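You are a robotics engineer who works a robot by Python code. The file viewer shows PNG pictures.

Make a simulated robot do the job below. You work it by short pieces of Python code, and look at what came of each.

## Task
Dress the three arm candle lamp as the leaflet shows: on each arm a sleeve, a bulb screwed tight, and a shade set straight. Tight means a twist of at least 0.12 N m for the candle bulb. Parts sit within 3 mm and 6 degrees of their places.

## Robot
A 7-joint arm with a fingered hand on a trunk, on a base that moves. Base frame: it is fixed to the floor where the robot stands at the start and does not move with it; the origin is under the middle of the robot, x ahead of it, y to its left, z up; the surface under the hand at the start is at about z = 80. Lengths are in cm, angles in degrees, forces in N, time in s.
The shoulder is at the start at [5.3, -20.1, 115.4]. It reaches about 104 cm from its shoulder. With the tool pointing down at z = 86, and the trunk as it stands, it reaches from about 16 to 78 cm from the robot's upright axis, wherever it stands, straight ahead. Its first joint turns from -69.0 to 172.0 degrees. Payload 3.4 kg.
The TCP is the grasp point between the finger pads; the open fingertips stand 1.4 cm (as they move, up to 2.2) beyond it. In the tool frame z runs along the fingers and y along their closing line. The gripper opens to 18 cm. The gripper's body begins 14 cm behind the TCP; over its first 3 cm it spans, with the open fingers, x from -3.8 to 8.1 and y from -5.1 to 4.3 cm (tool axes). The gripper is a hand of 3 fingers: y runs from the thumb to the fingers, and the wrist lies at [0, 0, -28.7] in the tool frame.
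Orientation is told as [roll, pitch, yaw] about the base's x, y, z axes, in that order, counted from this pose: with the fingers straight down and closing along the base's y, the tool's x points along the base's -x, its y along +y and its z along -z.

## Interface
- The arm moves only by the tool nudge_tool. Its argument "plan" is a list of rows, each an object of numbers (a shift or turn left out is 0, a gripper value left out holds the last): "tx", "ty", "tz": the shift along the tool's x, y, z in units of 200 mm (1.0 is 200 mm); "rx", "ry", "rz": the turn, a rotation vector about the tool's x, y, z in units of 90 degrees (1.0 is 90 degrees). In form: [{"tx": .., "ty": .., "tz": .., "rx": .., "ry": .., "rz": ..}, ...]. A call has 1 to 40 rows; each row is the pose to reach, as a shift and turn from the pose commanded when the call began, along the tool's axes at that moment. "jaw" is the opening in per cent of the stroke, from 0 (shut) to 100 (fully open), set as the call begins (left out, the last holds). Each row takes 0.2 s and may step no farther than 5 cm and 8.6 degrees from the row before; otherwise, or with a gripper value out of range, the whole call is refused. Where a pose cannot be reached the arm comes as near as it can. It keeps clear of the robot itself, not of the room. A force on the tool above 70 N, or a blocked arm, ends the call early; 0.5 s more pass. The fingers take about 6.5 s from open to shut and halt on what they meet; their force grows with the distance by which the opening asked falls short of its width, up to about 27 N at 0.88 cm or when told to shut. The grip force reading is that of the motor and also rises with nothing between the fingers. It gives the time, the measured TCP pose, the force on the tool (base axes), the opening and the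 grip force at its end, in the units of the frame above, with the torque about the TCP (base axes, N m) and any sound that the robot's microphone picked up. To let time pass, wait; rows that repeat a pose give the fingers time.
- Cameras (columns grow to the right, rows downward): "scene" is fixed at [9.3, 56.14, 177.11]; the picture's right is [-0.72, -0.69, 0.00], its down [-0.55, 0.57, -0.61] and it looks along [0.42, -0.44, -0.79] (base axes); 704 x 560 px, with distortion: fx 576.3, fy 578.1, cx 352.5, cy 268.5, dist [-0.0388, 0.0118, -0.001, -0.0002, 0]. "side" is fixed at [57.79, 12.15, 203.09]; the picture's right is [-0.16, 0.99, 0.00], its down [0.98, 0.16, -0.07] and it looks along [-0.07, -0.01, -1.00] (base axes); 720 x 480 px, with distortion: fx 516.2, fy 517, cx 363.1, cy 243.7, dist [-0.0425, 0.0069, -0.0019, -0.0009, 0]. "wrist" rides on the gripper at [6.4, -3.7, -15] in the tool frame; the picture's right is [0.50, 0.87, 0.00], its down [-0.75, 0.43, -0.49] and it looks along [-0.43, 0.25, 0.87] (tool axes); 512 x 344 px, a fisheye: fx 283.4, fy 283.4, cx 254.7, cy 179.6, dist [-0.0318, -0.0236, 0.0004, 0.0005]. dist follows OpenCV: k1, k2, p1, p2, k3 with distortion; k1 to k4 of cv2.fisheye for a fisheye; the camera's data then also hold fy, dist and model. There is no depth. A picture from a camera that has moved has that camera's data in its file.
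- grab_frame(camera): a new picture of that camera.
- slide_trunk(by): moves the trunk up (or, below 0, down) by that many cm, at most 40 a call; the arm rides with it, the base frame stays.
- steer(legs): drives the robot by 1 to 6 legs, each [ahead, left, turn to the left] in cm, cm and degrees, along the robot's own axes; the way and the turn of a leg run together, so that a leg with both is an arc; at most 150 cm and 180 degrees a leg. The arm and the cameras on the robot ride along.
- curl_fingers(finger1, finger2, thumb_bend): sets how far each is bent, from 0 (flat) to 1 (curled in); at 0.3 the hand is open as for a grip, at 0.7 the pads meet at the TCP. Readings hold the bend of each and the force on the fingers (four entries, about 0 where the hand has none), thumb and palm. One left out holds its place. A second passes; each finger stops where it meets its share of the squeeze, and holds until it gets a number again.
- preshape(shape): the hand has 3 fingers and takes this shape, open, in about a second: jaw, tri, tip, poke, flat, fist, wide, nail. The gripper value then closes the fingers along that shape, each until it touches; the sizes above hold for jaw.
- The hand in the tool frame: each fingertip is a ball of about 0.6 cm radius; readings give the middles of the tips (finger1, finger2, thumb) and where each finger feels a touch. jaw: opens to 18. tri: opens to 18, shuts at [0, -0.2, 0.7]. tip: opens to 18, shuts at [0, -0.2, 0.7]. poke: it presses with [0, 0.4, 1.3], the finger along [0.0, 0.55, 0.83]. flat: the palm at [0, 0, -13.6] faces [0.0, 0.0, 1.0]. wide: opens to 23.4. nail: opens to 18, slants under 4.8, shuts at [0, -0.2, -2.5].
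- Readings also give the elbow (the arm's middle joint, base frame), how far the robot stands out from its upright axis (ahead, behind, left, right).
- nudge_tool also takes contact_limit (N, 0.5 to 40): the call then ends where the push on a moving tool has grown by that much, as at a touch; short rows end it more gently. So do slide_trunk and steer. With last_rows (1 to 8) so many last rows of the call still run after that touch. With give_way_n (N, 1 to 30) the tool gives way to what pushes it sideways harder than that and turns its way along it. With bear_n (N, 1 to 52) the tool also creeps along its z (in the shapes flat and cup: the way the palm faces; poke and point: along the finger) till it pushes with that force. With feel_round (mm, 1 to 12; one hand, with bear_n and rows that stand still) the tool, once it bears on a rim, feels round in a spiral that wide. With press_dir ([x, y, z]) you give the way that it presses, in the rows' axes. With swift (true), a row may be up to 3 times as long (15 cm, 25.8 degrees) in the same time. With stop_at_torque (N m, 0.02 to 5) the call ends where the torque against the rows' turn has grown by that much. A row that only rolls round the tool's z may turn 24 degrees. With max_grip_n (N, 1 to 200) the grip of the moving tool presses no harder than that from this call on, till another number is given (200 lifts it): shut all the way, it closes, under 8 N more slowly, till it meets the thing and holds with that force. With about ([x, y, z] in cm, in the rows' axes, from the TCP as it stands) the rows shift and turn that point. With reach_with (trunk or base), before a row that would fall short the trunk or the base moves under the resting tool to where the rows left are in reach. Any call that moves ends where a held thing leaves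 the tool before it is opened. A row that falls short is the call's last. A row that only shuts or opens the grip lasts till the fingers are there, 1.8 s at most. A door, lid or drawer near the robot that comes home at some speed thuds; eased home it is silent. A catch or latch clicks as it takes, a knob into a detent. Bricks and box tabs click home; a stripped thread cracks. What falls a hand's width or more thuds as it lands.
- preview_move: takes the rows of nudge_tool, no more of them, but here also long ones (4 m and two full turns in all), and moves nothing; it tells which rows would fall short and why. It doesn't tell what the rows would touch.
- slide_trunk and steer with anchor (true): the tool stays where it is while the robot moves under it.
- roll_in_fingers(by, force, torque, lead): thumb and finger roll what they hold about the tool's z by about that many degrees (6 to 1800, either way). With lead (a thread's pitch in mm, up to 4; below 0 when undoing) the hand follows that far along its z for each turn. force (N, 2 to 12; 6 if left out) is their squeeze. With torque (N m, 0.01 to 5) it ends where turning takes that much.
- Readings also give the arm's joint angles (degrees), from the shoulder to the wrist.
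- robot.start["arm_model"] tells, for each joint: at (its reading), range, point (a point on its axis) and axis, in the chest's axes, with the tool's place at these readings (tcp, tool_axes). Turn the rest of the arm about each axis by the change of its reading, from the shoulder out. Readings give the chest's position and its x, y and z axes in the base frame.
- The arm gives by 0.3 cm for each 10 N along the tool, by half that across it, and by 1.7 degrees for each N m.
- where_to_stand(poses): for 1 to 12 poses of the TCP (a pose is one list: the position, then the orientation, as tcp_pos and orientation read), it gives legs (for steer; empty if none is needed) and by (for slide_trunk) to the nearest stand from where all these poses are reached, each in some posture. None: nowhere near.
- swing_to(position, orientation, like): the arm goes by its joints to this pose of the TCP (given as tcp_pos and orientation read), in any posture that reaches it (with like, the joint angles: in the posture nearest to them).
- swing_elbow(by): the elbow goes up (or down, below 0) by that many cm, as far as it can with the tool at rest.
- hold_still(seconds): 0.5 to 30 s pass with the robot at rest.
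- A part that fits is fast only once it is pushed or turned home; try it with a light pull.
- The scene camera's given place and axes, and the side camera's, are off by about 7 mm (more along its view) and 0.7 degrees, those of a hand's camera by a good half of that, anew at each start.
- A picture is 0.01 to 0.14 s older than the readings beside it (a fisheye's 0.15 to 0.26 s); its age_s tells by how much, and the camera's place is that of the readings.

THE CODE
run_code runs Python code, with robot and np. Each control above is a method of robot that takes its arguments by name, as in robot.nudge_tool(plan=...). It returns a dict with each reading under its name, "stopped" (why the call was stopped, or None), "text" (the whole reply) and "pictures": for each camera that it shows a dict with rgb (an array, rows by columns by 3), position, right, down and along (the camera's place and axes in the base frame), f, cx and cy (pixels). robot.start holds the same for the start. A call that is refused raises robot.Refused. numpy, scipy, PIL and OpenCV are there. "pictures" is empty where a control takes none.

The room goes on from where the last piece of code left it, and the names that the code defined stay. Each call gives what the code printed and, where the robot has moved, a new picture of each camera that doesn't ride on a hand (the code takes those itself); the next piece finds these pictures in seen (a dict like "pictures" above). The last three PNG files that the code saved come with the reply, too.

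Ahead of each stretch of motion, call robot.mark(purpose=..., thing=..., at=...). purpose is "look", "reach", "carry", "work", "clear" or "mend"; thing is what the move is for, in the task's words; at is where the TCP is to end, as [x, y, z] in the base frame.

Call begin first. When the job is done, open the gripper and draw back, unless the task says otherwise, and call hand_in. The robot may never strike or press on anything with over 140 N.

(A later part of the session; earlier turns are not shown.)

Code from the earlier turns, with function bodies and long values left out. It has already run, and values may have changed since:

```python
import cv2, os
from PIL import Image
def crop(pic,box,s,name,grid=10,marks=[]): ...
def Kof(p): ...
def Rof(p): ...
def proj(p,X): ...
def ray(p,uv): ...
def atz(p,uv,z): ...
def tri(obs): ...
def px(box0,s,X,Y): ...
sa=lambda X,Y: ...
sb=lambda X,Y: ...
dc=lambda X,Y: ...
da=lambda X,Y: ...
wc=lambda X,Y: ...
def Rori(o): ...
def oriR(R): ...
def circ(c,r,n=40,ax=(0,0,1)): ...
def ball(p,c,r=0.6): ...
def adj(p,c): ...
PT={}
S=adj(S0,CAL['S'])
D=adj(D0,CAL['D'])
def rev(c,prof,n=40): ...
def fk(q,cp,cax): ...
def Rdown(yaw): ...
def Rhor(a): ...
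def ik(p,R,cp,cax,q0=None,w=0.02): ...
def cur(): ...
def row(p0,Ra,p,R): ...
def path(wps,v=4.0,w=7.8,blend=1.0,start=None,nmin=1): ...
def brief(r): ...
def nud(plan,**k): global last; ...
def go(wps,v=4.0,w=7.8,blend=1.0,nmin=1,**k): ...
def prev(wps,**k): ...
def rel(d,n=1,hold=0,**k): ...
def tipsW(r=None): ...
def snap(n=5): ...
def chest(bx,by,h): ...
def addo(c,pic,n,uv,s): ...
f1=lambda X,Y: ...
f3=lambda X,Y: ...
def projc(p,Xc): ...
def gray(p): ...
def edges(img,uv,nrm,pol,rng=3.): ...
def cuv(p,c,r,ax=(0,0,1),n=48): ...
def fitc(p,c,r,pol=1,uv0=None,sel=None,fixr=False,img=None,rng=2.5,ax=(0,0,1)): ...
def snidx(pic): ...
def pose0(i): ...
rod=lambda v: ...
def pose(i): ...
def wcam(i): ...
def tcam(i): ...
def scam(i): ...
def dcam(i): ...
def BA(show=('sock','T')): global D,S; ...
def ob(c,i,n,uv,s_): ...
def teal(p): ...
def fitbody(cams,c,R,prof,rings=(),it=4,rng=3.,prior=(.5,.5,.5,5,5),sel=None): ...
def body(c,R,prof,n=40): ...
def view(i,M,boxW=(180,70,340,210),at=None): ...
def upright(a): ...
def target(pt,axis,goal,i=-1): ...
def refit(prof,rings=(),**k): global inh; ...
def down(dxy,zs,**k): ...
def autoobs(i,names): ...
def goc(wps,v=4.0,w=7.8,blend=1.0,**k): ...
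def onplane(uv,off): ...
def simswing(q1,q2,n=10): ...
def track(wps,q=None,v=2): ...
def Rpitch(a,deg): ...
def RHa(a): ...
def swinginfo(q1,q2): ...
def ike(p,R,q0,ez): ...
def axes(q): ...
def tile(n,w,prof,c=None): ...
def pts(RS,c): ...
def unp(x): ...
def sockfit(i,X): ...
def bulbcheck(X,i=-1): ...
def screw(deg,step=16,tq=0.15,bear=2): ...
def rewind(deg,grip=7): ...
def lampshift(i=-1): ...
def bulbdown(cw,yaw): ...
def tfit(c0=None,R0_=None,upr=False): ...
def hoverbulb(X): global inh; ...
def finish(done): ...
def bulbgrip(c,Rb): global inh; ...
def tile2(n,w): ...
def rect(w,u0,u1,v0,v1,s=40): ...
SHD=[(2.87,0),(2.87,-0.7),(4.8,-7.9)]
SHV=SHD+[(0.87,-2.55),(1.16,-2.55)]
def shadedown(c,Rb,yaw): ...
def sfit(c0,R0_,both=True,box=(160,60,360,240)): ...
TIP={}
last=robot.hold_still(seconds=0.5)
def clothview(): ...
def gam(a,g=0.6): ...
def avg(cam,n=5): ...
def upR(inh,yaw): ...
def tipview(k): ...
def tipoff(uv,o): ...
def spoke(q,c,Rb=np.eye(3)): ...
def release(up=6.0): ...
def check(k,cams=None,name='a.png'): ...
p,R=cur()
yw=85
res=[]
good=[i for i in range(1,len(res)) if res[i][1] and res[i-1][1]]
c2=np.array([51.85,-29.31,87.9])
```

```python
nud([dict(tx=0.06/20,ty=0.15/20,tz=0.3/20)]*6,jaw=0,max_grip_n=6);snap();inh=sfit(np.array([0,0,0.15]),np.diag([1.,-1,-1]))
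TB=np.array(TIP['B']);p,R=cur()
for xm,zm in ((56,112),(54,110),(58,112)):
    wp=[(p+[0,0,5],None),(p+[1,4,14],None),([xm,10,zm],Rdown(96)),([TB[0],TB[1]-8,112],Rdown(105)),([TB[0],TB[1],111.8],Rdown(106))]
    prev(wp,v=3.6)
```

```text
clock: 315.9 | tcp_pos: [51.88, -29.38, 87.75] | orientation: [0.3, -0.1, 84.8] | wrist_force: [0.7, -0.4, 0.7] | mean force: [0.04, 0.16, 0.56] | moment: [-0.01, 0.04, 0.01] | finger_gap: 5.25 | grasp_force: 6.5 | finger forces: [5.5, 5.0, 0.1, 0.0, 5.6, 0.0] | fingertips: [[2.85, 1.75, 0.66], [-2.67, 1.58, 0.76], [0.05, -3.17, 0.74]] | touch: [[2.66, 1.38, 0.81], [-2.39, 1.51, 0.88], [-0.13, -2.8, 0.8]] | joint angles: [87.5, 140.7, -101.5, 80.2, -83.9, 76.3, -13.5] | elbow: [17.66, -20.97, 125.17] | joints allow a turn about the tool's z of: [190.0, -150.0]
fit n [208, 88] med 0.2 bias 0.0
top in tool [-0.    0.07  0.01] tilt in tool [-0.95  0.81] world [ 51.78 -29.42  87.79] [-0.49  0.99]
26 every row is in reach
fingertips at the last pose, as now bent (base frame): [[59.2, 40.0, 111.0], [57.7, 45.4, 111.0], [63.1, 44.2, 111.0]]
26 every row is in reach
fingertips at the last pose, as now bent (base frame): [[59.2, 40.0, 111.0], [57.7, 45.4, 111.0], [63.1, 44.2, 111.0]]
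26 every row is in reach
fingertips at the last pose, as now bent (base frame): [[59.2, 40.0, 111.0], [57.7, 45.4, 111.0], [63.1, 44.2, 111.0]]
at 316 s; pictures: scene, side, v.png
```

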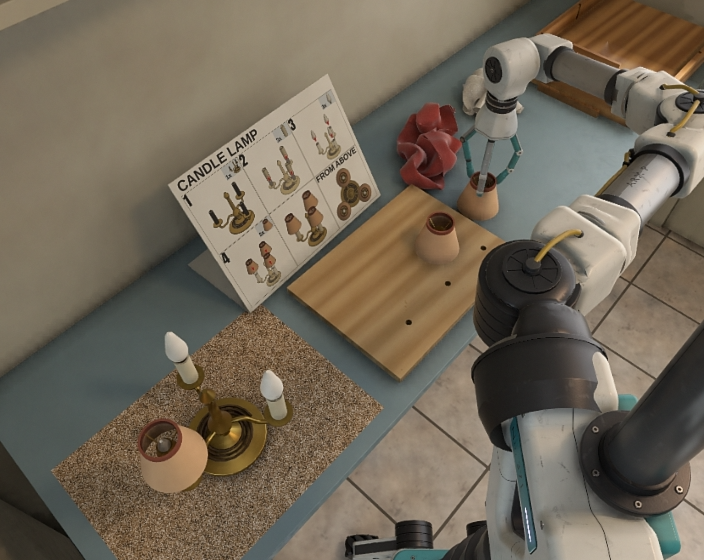

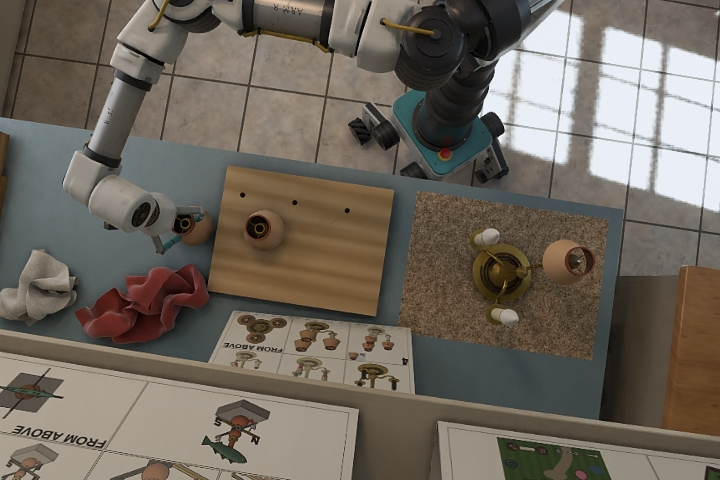

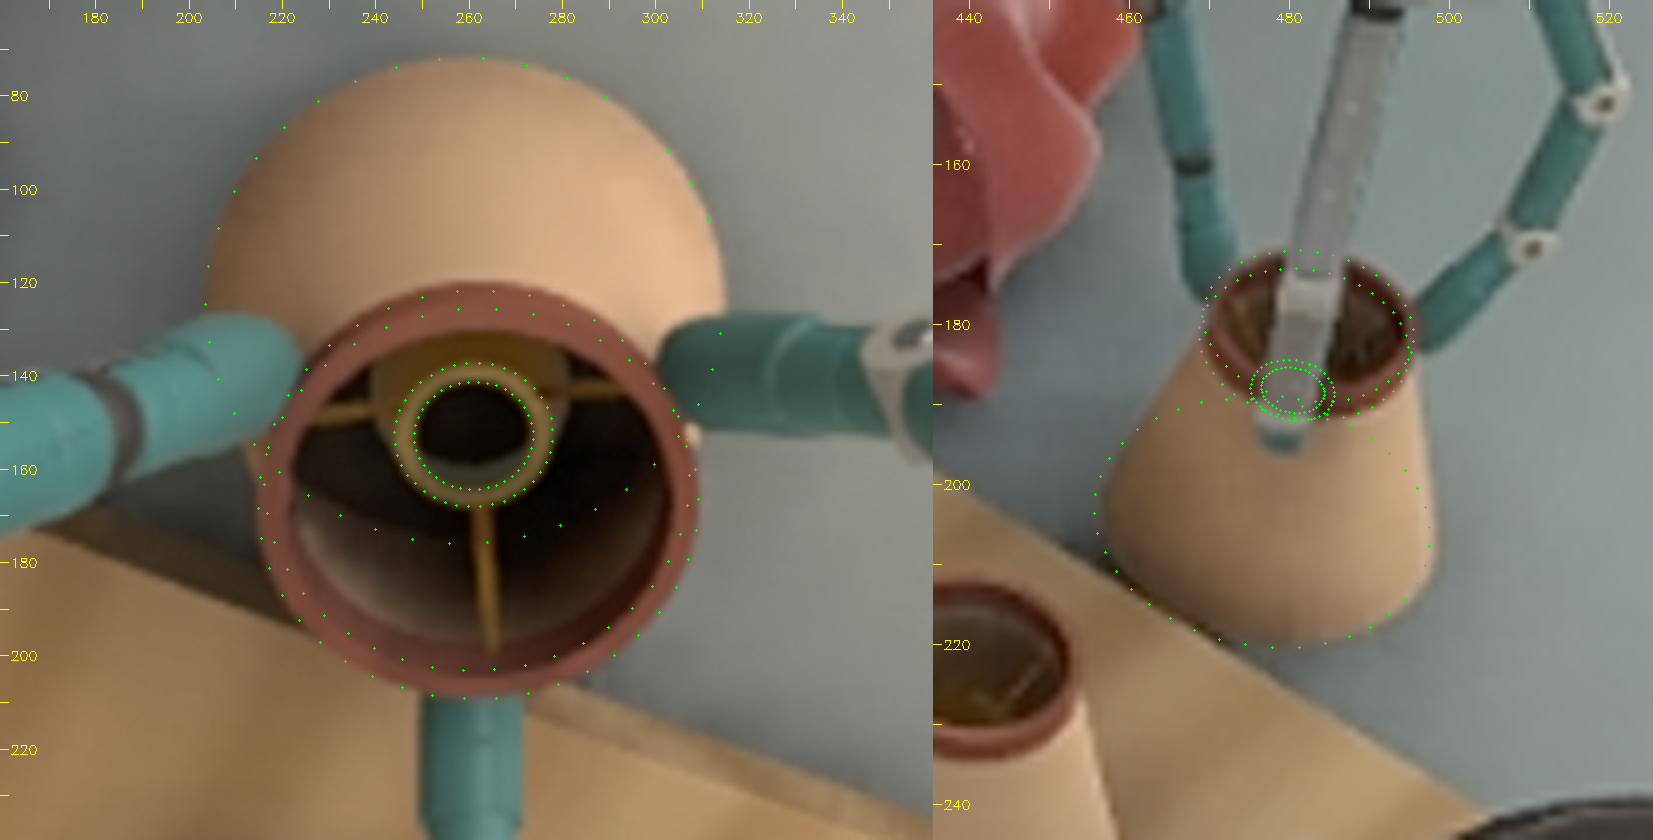

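```python
robot.mark(purpose='carry',thing='shade',at=[float(TB[0]),float(TB[1]),102.8])
wp=[(p+[0,0,5],None),(p+[1,4,14],None),([55,10,110.5],Rdown(96)),([TB[0]-1,TB[1]-8,111.6],Rdown(105)),([TB[0],TB[1],111.4],Rdown(106))]
pl=path(wp,v=3.6,blend=1.2)[0];t=robot.preview_move(plan=pl)['text'];print(t)
if 'every row is in reach' in t:
    nud(pl+[pl[-1]]);snap();inh=sfit(*inh);o=tipview('B')
```

```text
every row is in reach
fingertips at the last pose, as now bent (base frame): [[59.2, 40.0, 110.6], [57.7, 45.4, 110.6], [63.1, 44.2, 110.6]]
clock: 322.9 | tcp_pos: [59.98, 43.25, 111.44] | orientation: [-0.1, 0.1, 106.1] | wrist_force: [0.0, 0.4, 0.5] | moment: [0.0, 0.03, 0.02] | finger_gap: 5.29 | grasp_force: 6.5 | finger forces: [5.4, 5.0, 0.0, 0.0, 5.8, 0.1] | fingertips: [[2.85, 1.75, 0.66], [-2.67, 1.58, 0.76], [0.05, -3.17, 0.74]] | touch: [[2.58, 1.39, 0.77], [-2.43, 1.55, 0.77], [-0.05, -2.86, 0.81]] | joint angles: [-28.3, 133.8, 29.6, 96.6, -54.4, 78.1, 52.4] | elbow: [50.06, 9.42, 146.14] | joints allow a turn about the tool's z of: [130.0, -230.0]
fit n [207, 135] med 0.19 bias 0.05
top in tool [ 0.1   0.03 -0.1 ] tilt in tool [-0.25  0.34] world [ 59.96  43.09 111.48] [-0.52  0.23]
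fit n [208] med 0.19 bias -0.0
W [ 59.88  43.15 111.38] [-1.05  0.65] tool [ 0.02  0.08 -0.  ] [-0.8   0.74]
fit n [134, 59] med 0.13 bias 0.04
SD [ 60.08  43.04 111.36] [0.13 0.08] tool [ 0.18 -0.08  0.01] [ 0.07 -0.24]
at 323 s; pictures: scene, side, v.png, a.png
```

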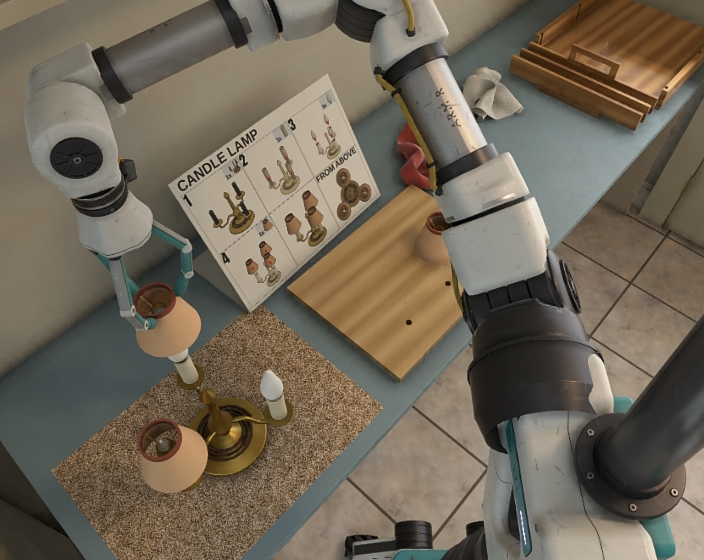

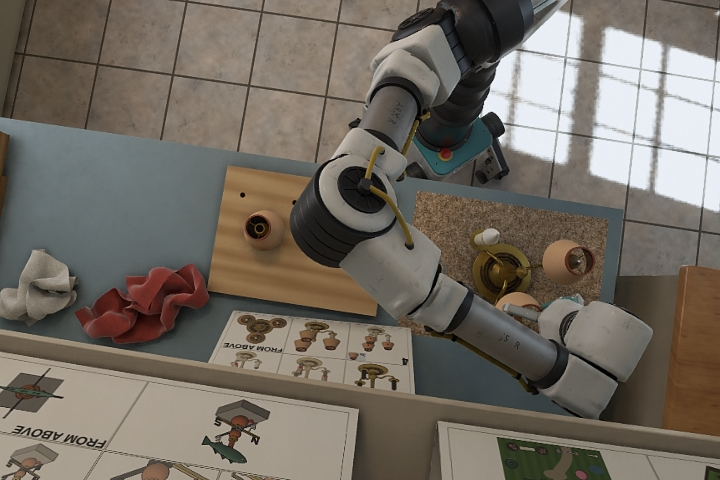

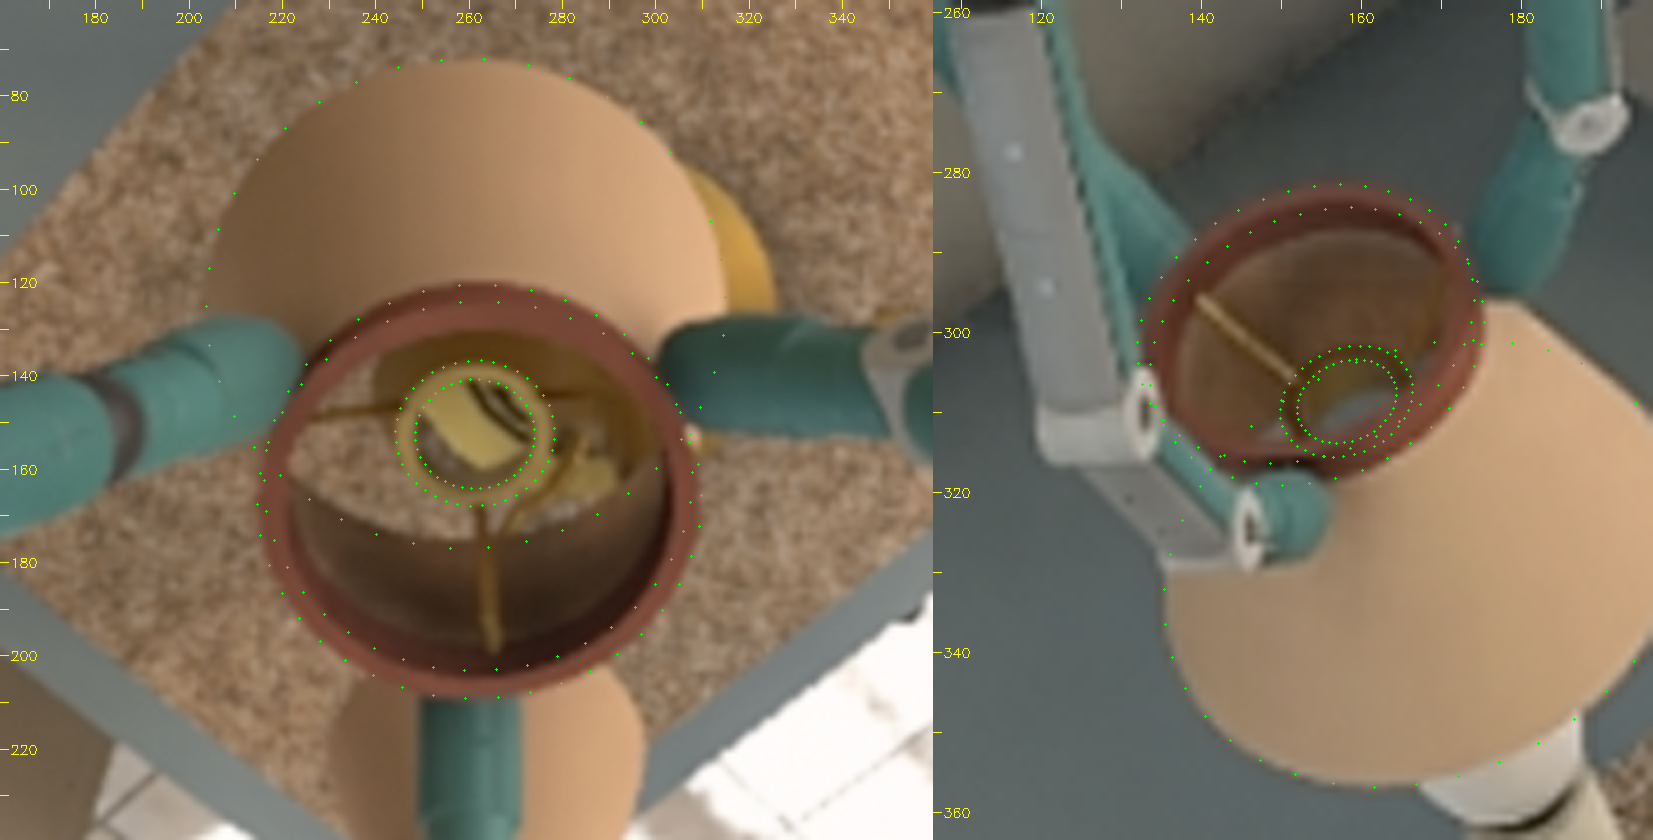

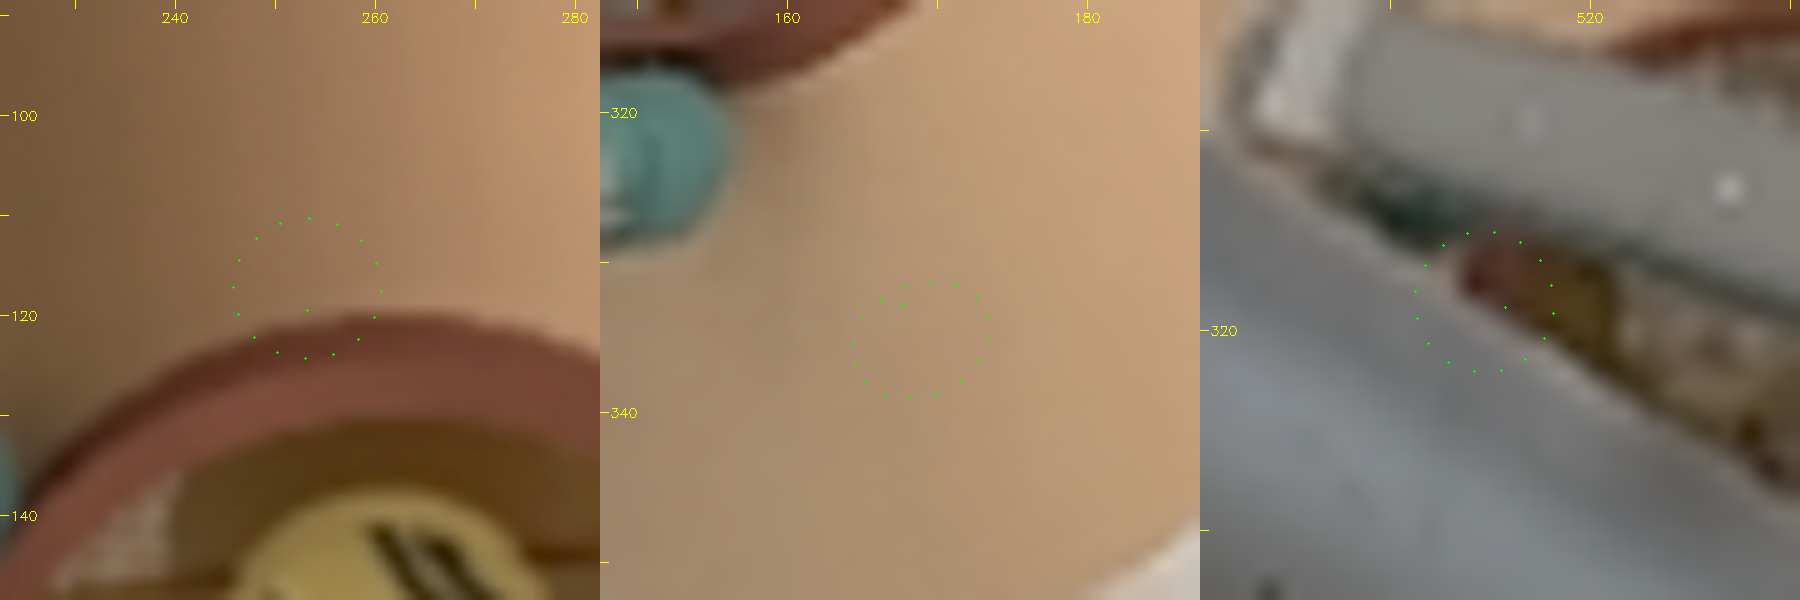

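```python
p,R=cur();d=np.array([0.42,0.22])
pl=path([(p+np.r_[d,-3.5],None),(np.r_[p[:2]+d,104.15],None)],v=1.5,w=3)[0];nud(pl+[pl[-1]],contact_limit=3);print(last['stopped'])
snap();inh=sfit(*inh);o=tipview('B')
```

```text
clock: 326.4 | tcp_pos: [60.45, 43.53, 103.96] | orientation: [-0.1, 0.1, 106.1] | wrist_force: [-0.1, 0.1, -1.2] | moment: [-0.01, -0.02, -0.02] | finger_gap: 5.31 | grasp_force: 6.2 | finger forces: [5.9, 5.0, 0.0, 0.0, 5.9, 0.1] | fingertips: [[2.81, 1.69, 0.7], [-2.78, 1.6, 0.61], [0.05, -3.17, 0.74]] | touch: [[2.52, 1.32, 0.82], [-2.33, 1.42, 0.78], [-0.12, -2.9, 0.76]] | joint angles: [-34.0, 133.6, 27.0, 99.2, -57.7, 69.6, 53.9] | elbow: [51.67, 10.77, 143.89] | joints allow a turn about the tool's z of: [130.0, -230.0]
None
fit n [203, 124] med 0.24 bias 0.09
top in tool [ 0.16 -0.03 -0.23] tilt in tool [ 0.33 -0.2 ] world [ 60.44  43.36 104.2 ] [ 0.2  -0.17]
fit n [203] med 0.21 bias -0.01
W [ 60.41  43.39 104.17] [ 0.06 -0.08] tool [ 0.13 -0.02 -0.19] [ 0.21 -0.1 ]
fit n [123, 69] med 0.15 bias 0.06
SD [ 60.41  43.33 104.14] [-0.39  0.21] tool [ 0.19  0.   -0.17] [-0.2   0.25]
at 326 s; pictures: scene, side, v.png, a.png
```

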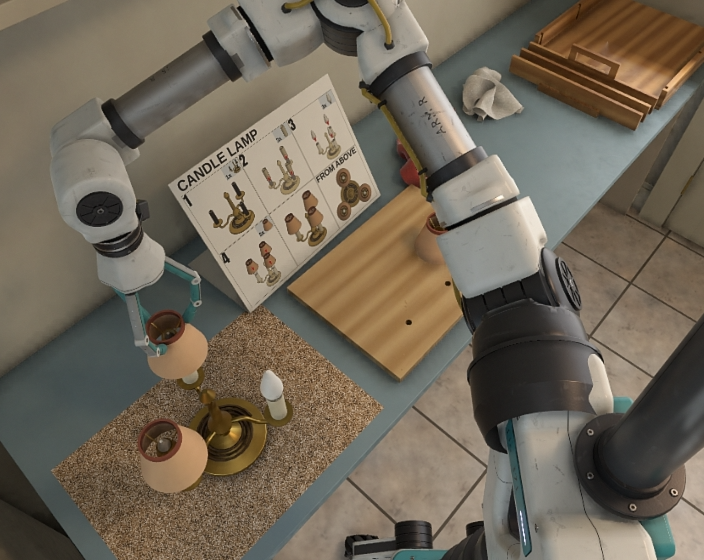

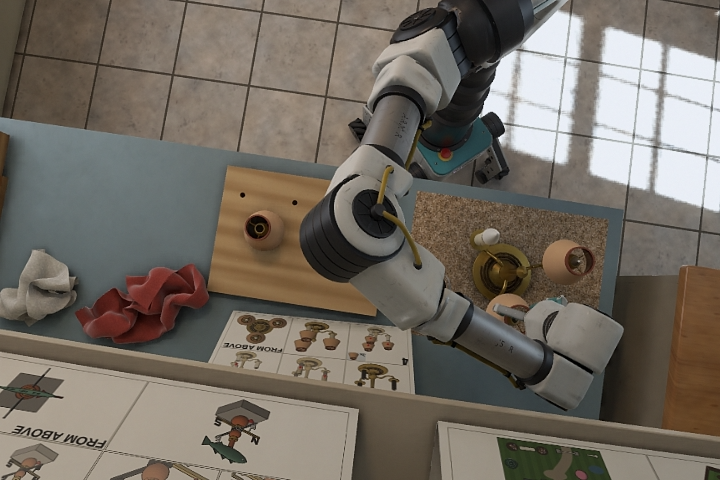

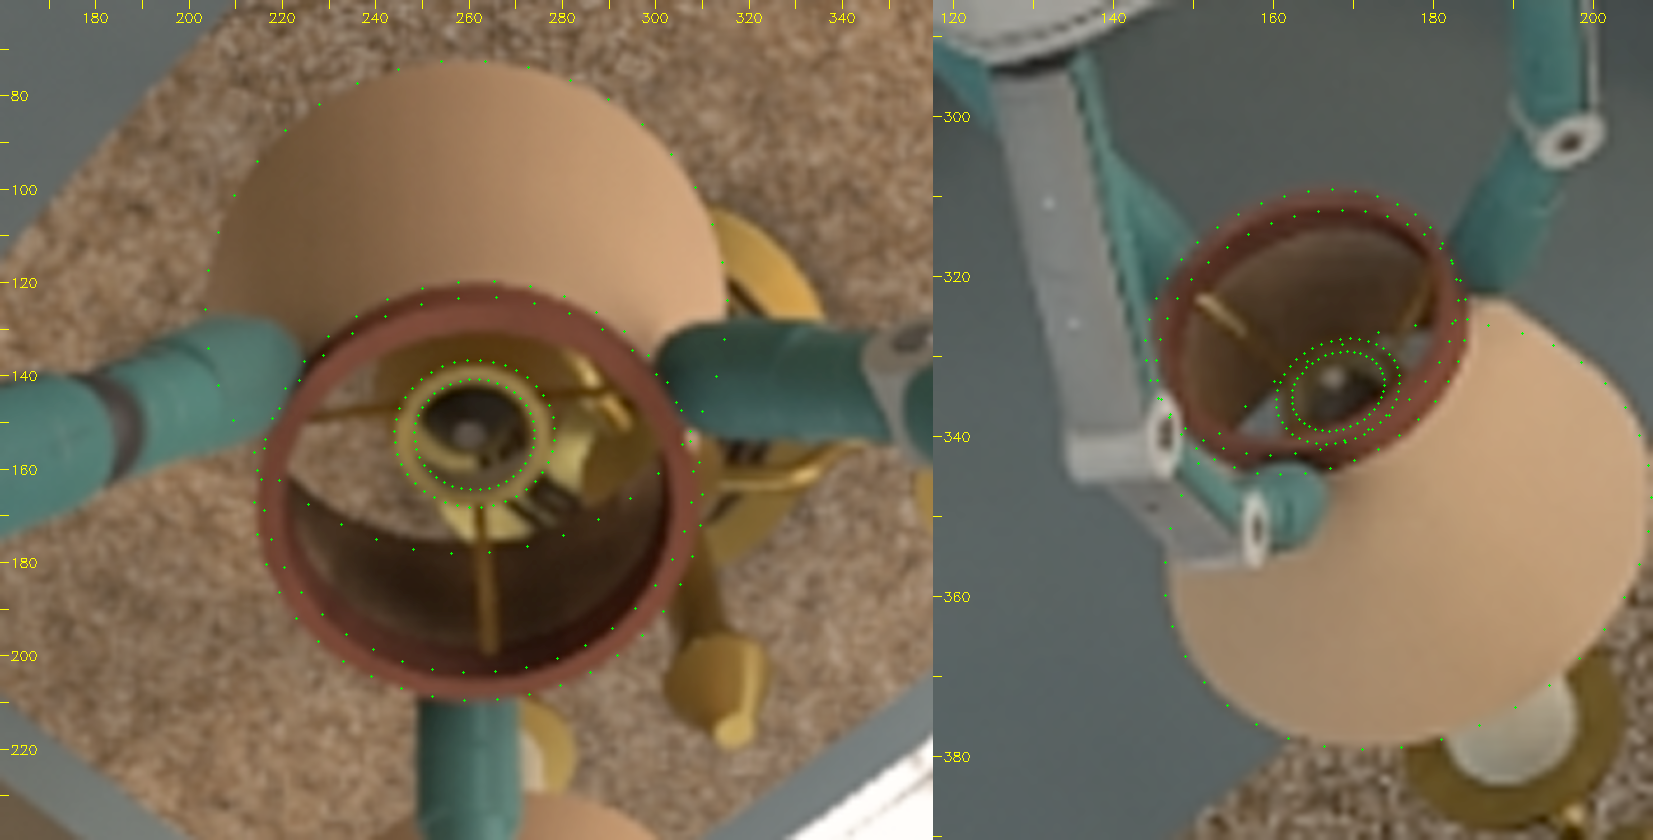

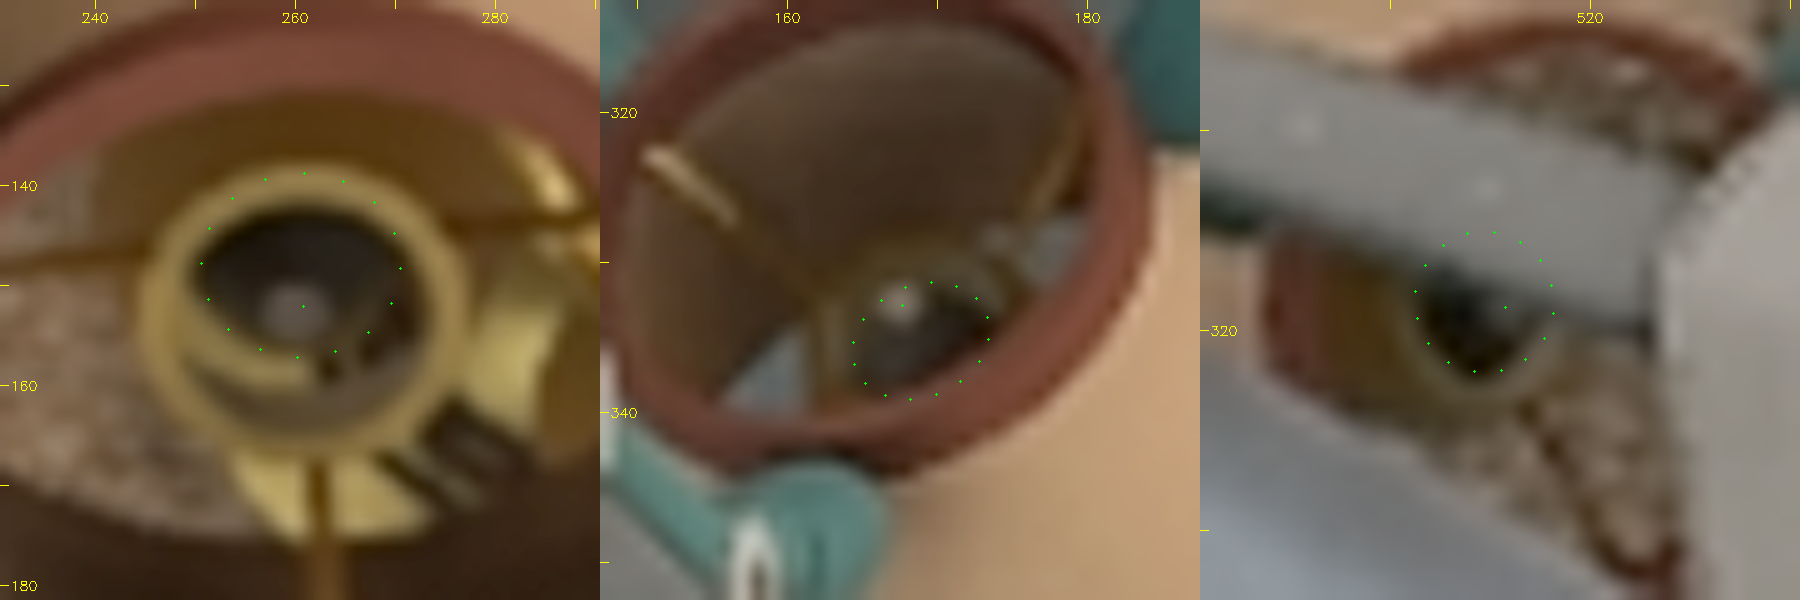

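```python
d=tipoff((260.2,152.5),o);print(d)
p,R=pose(-1)
zs=[0.3,0.6,0.85,1.05,1.2,1.3,1.4,1.48,1.56,1.64,1.72,1.8,1.88]
pl=[row(p,R,p+np.r_[d*0.8*min(1,(i+1)/2),-z],R) for i,z in enumerate(zs)]
nud(pl,contact_limit=3.5);print(last['stopped'])
snap();inh=sfit(*inh);o=tipview('B')
```

```text
tip [ 60.56  43.35 101.87] axis [ 60.41  43.39 101.87]
[ 0.14 -0.04]
clock: 329.1 | tcp_pos: [60.59, 43.43, 102.7] | orientation: [-0.1, 0.1, 106.1] | wrist_force: [-1.4, -0.7, 0.9] | moment: [-0.05, 0.01, -0.02] | finger_gap: 5.31 | grasp_force: 5.9 | finger forces: [6.0, 5.2, 0.1, 0.1, 6.1, 0.1] | fingertips: [[2.89, 1.76, 0.73], [-2.78, 1.6, 0.61], [0.05, -3.17, 0.74]] | touch: [[2.47, 1.46, 0.77], [-2.46, 1.48, 0.83], [-0.15, -2.91, 0.83]] | joint angles: [-35.2, 133.7, 26.5, 99.4, -58.3, 68.0, 54.0] | elbow: [52.06, 10.94, 143.51] | joints allow a turn about the tool's z of: [130.0, -230.0] | stopped in row 11: the force on the tool changed by as much as was asked; the commanded pose now lies on the row's line, as far along as the tool got
stopped in row 11: the force on the tool changed by as much as was asked; the commanded pose now lies on the row's line, as far along as the tool got
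fit n [203, 121] med 0.3 bias 0.1
top in tool [-0.1   0.15  0.07] tilt in tool [-1.52  1.08] world [ 60.34  43.51 102.65] [-1.54  1.25]
fit n [208] med 0.21 bias 0.0
W [ 60.45  43.42 102.78] [-0.75  0.49] tool [ 0.01  0.07 -0.06] [-0.57  0.52]
fit n [124, 72] med 0.27 bias 0.15
SD [ 60.39  43.64 102.74] [-1.25  2.53] tool [-0.22  0.06 -0.02] [-2.67  0.44]
at 329 s; pictures: scene, side, v.png, a.png
```

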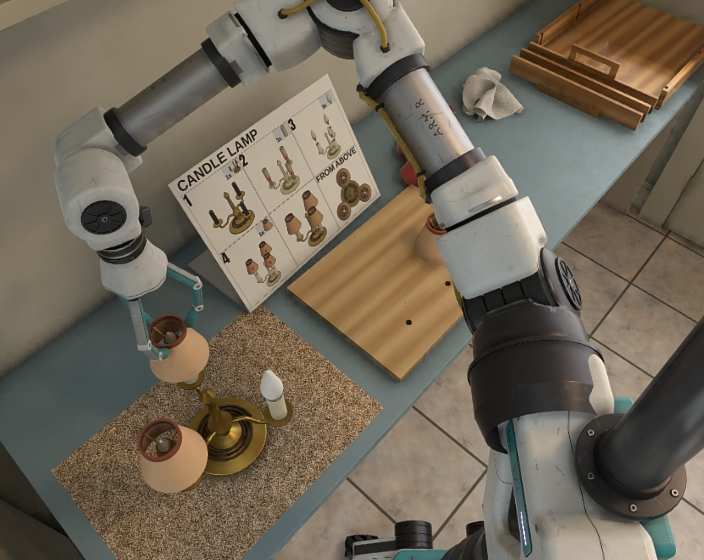

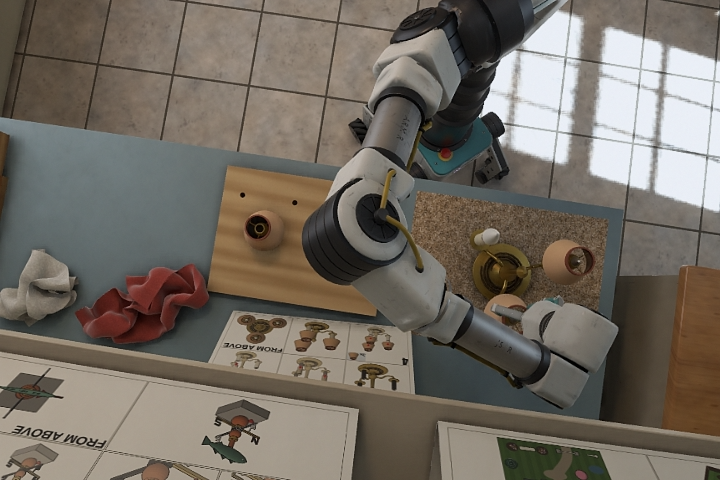

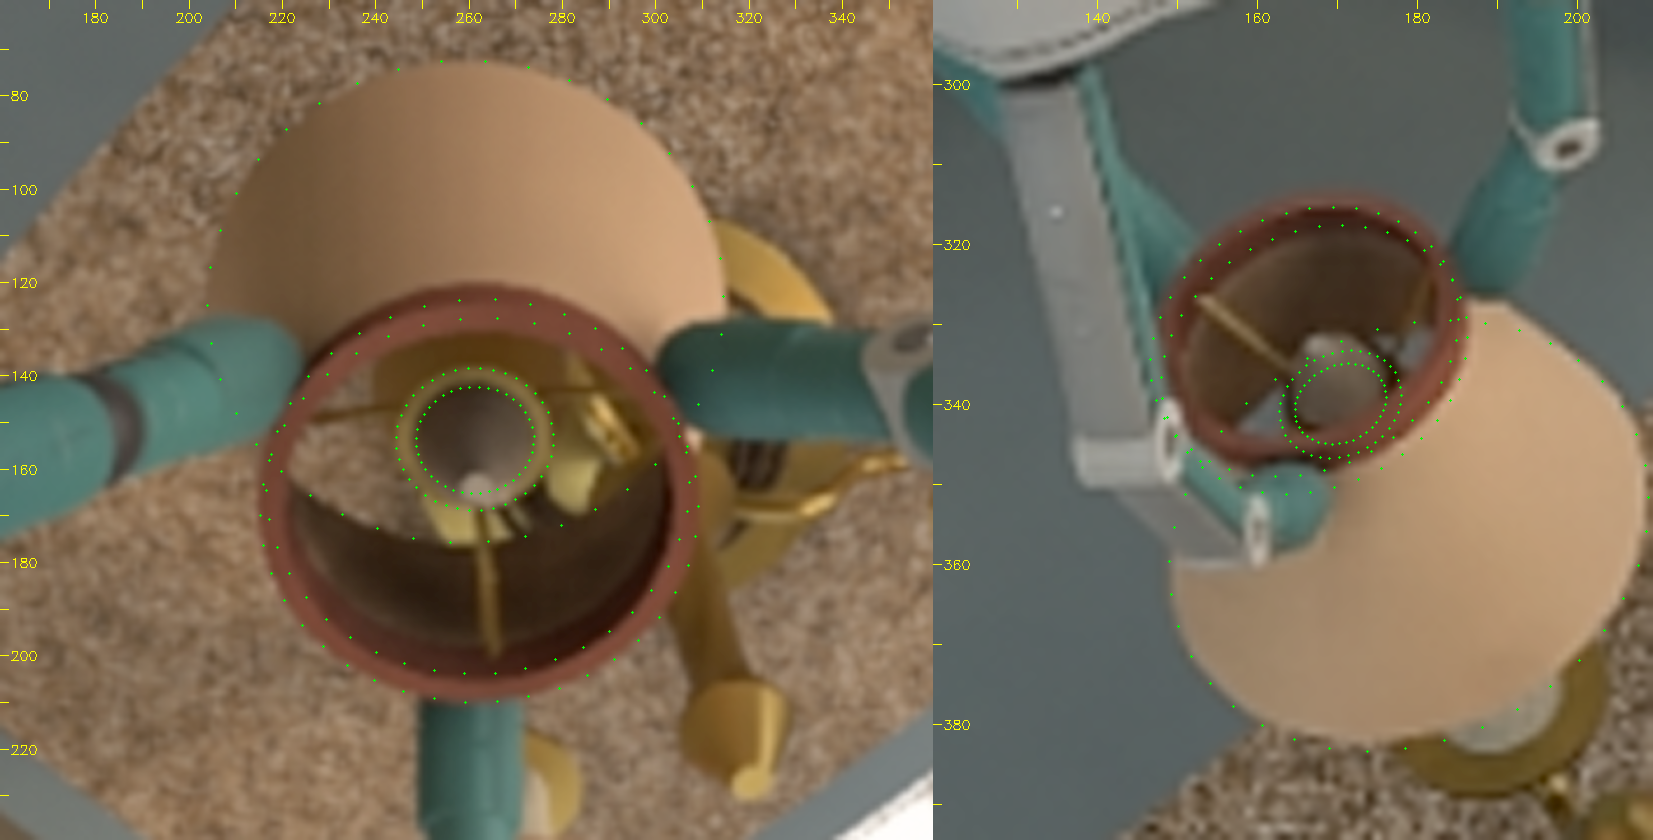

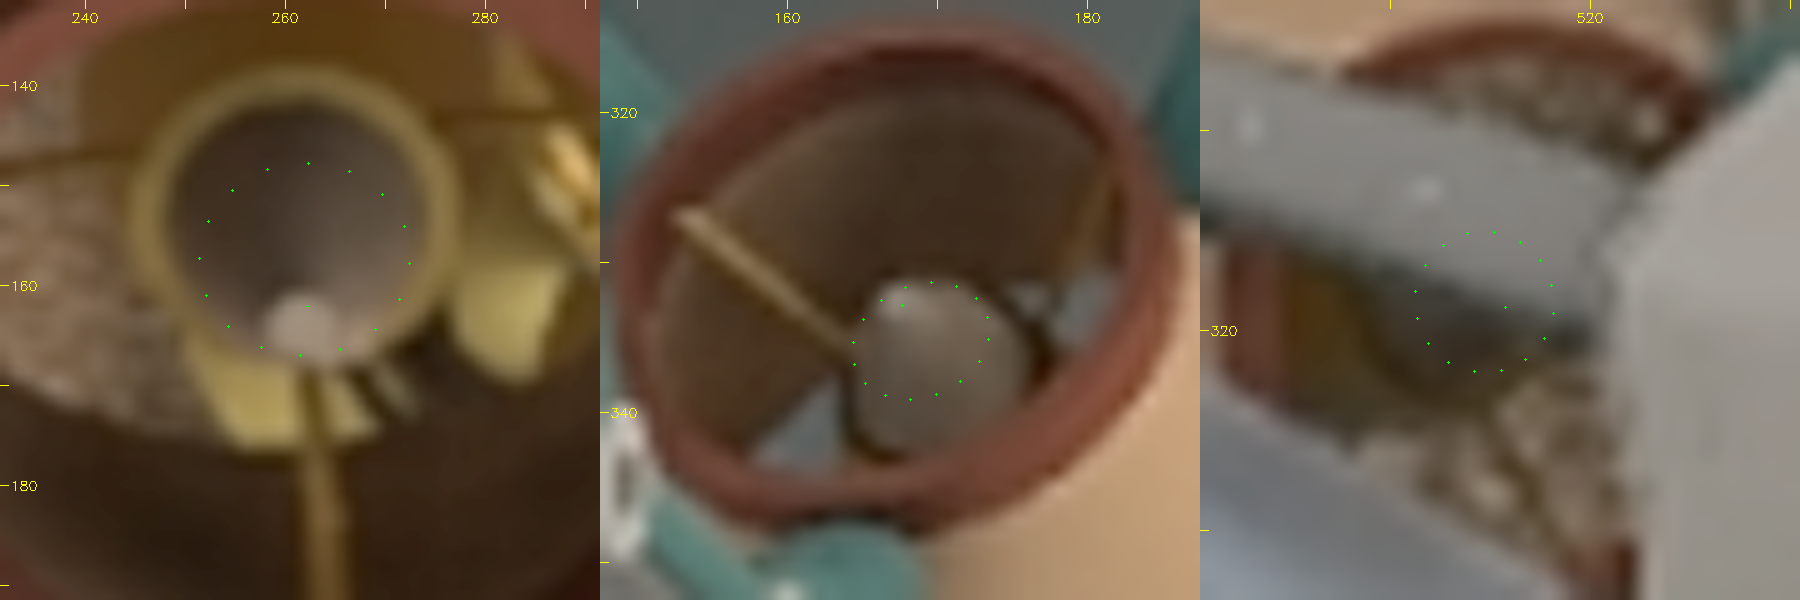

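```python
release();snap();check('B')
p,R=cur();yw=90;res=[]
for xm,zm in ((55,108),(55,110),(55,112),(55,114),(55,115.5),(54,117),(52,118.5),(52,120)):
    wp=[([(p[0]+xm)/2,30,(109+zm)/2],Rdown(103)),([xm,12,zm],Rdown((106+yw)/2)),(PT['sh1']+[0.5,3,10],Rdown(yw)),(PT['sh1']+[0,0,4.7],Rdown(yw))]
    pl=path(wp,v=4)[0];t=robot.preview_move(plan=pl)['text'];print(yw,xm,zm,len(pl),t[:170].split('\n')[0]);res.append((pl,'every row is in reach' in t))
```

```text
clock: 331.3 | tcp_pos: [60.46, 43.47, 108.7] | orientation: [-0.1, 0.1, 106.1] | wrist_force: [-0.6, -1.1, -0.1] | moment: [-0.06, 0.03, 0.01] | finger_gap: 7.57 | grasp_force: 0.1 | finger forces: [0.0, 0.1, 0.1, 0.0, 0.0, 0.1] | fingertips: [[3.71, 2.22, 0.71], [-3.83, 2.17, 0.71], [0.01, -4.43, 0.66]] | joint angles: [-30.0, 134.5, 27.4, 97.2, -54.7, 74.3, 52.0] | elbow: [50.79, 9.99, 145.43] | joints allow a turn about the tool's z of: [130.0, -230.0]
fit n [134, 59] med 0.31 bias 0.15
B top-tip [-0.29  0.3   0.88] tilt [-2.34  2.25]
90 55 108 18 every row is in reach
90 55 110 18 every row is in reach
90 55 112 18 every row is in reach
90 55 114 19 every row is in reach
90 55 115.5 19 every row is in reach
90 54 117 19 every row is in reach
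90 52 118.5 20 every row is in reach
90 52 120 20 every row is in reach
at 331 s; pictures: scene, side, a.png
```

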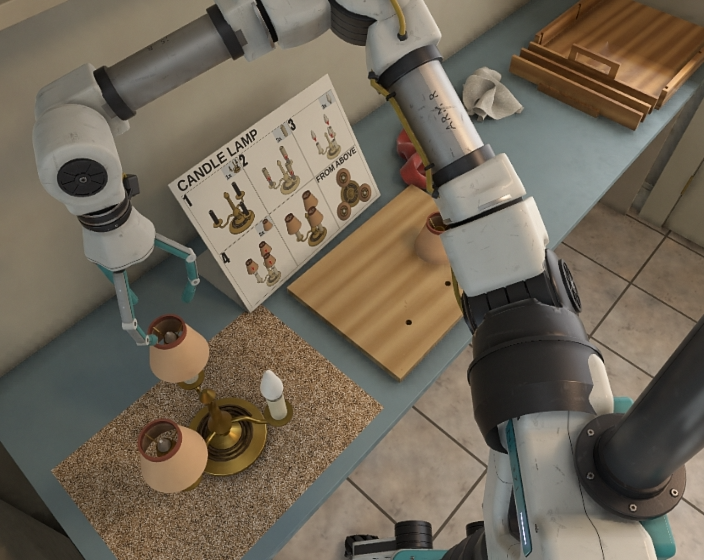

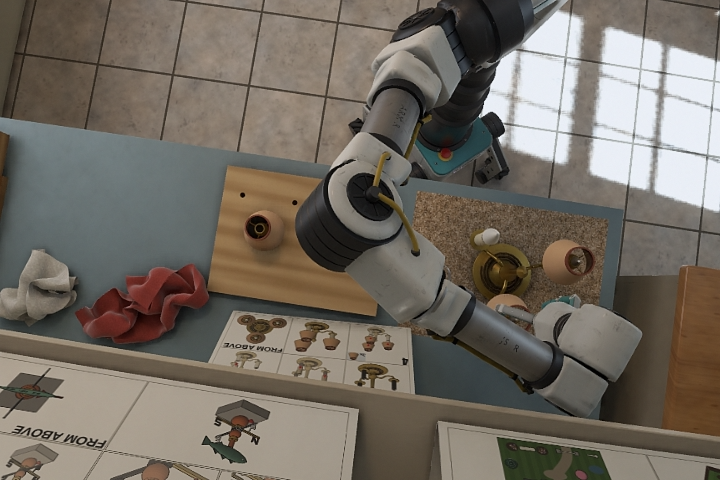

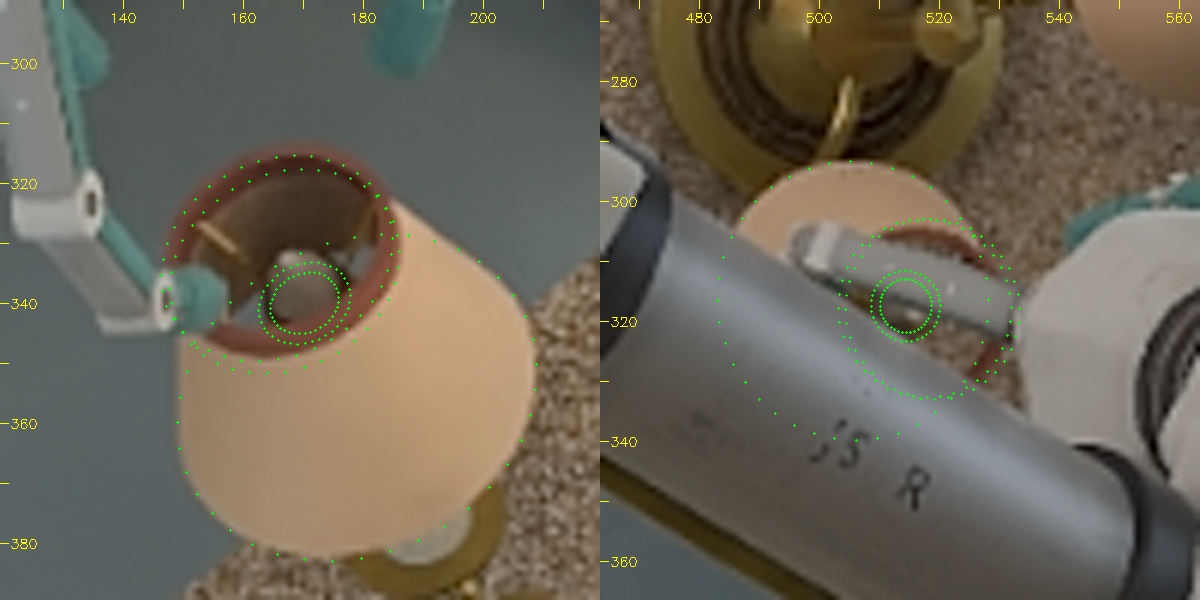

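```python
robot.mark(purpose='reach',thing='shade',at=[float(x) for x in PT['sh1']+[0,0,0.1]])
pl=res[1][0];nud(pl+[pl[-1]]*2);snap()
c,Rb=fitbody([wcam(-1),S,D],PT['sh1'],np.eye(3),SHD,rng=3.5,it=6);print(c,np.degrees(Rb[:2,2]));view(-1,[body(c,Rb,SHV)],boxW=(160,40,360,220))
check('B',name='b.png');
```

```text
clock: 336.7 | tcp_pos: [50.46, -12.05, 94.3] | orientation: [0.0, 0.0, 90.3] | wrist_force: [0.3, -0.6, 0.3] | mean force: [-0.11, -0.16, -0.29] | moment: [0.02, 0.02, 0.0] | finger_gap: 7.58 | grasp_force: 0.0 | finger forces: [0.0, 0.1, 0.0, 0.1, 0.1, 0.0] | fingertips: [[3.71, 2.22, 0.71], [-3.83, 2.17, 0.71], [0.01, -4.43, 0.66]] | joint angles: [68.2, 144.4, -90.7, 111.0, -76.6, 69.2, 6.6] | elbow: [16.89, -18.92, 135.43] | joints allow a turn about the tool's z of: [220.0, -180.0]
fit n [190, 71, 68] med 0.2 bias -0.0
[ 50.28 -11.87  89.51] [-0.37  0.74]
fit n [134, 88] med 0.35 bias 0.15
B top-tip [-0.39  0.18  0.84] tilt [-3.    1.34]
at 337 s; pictures: scene, side, v.png, b.png
```

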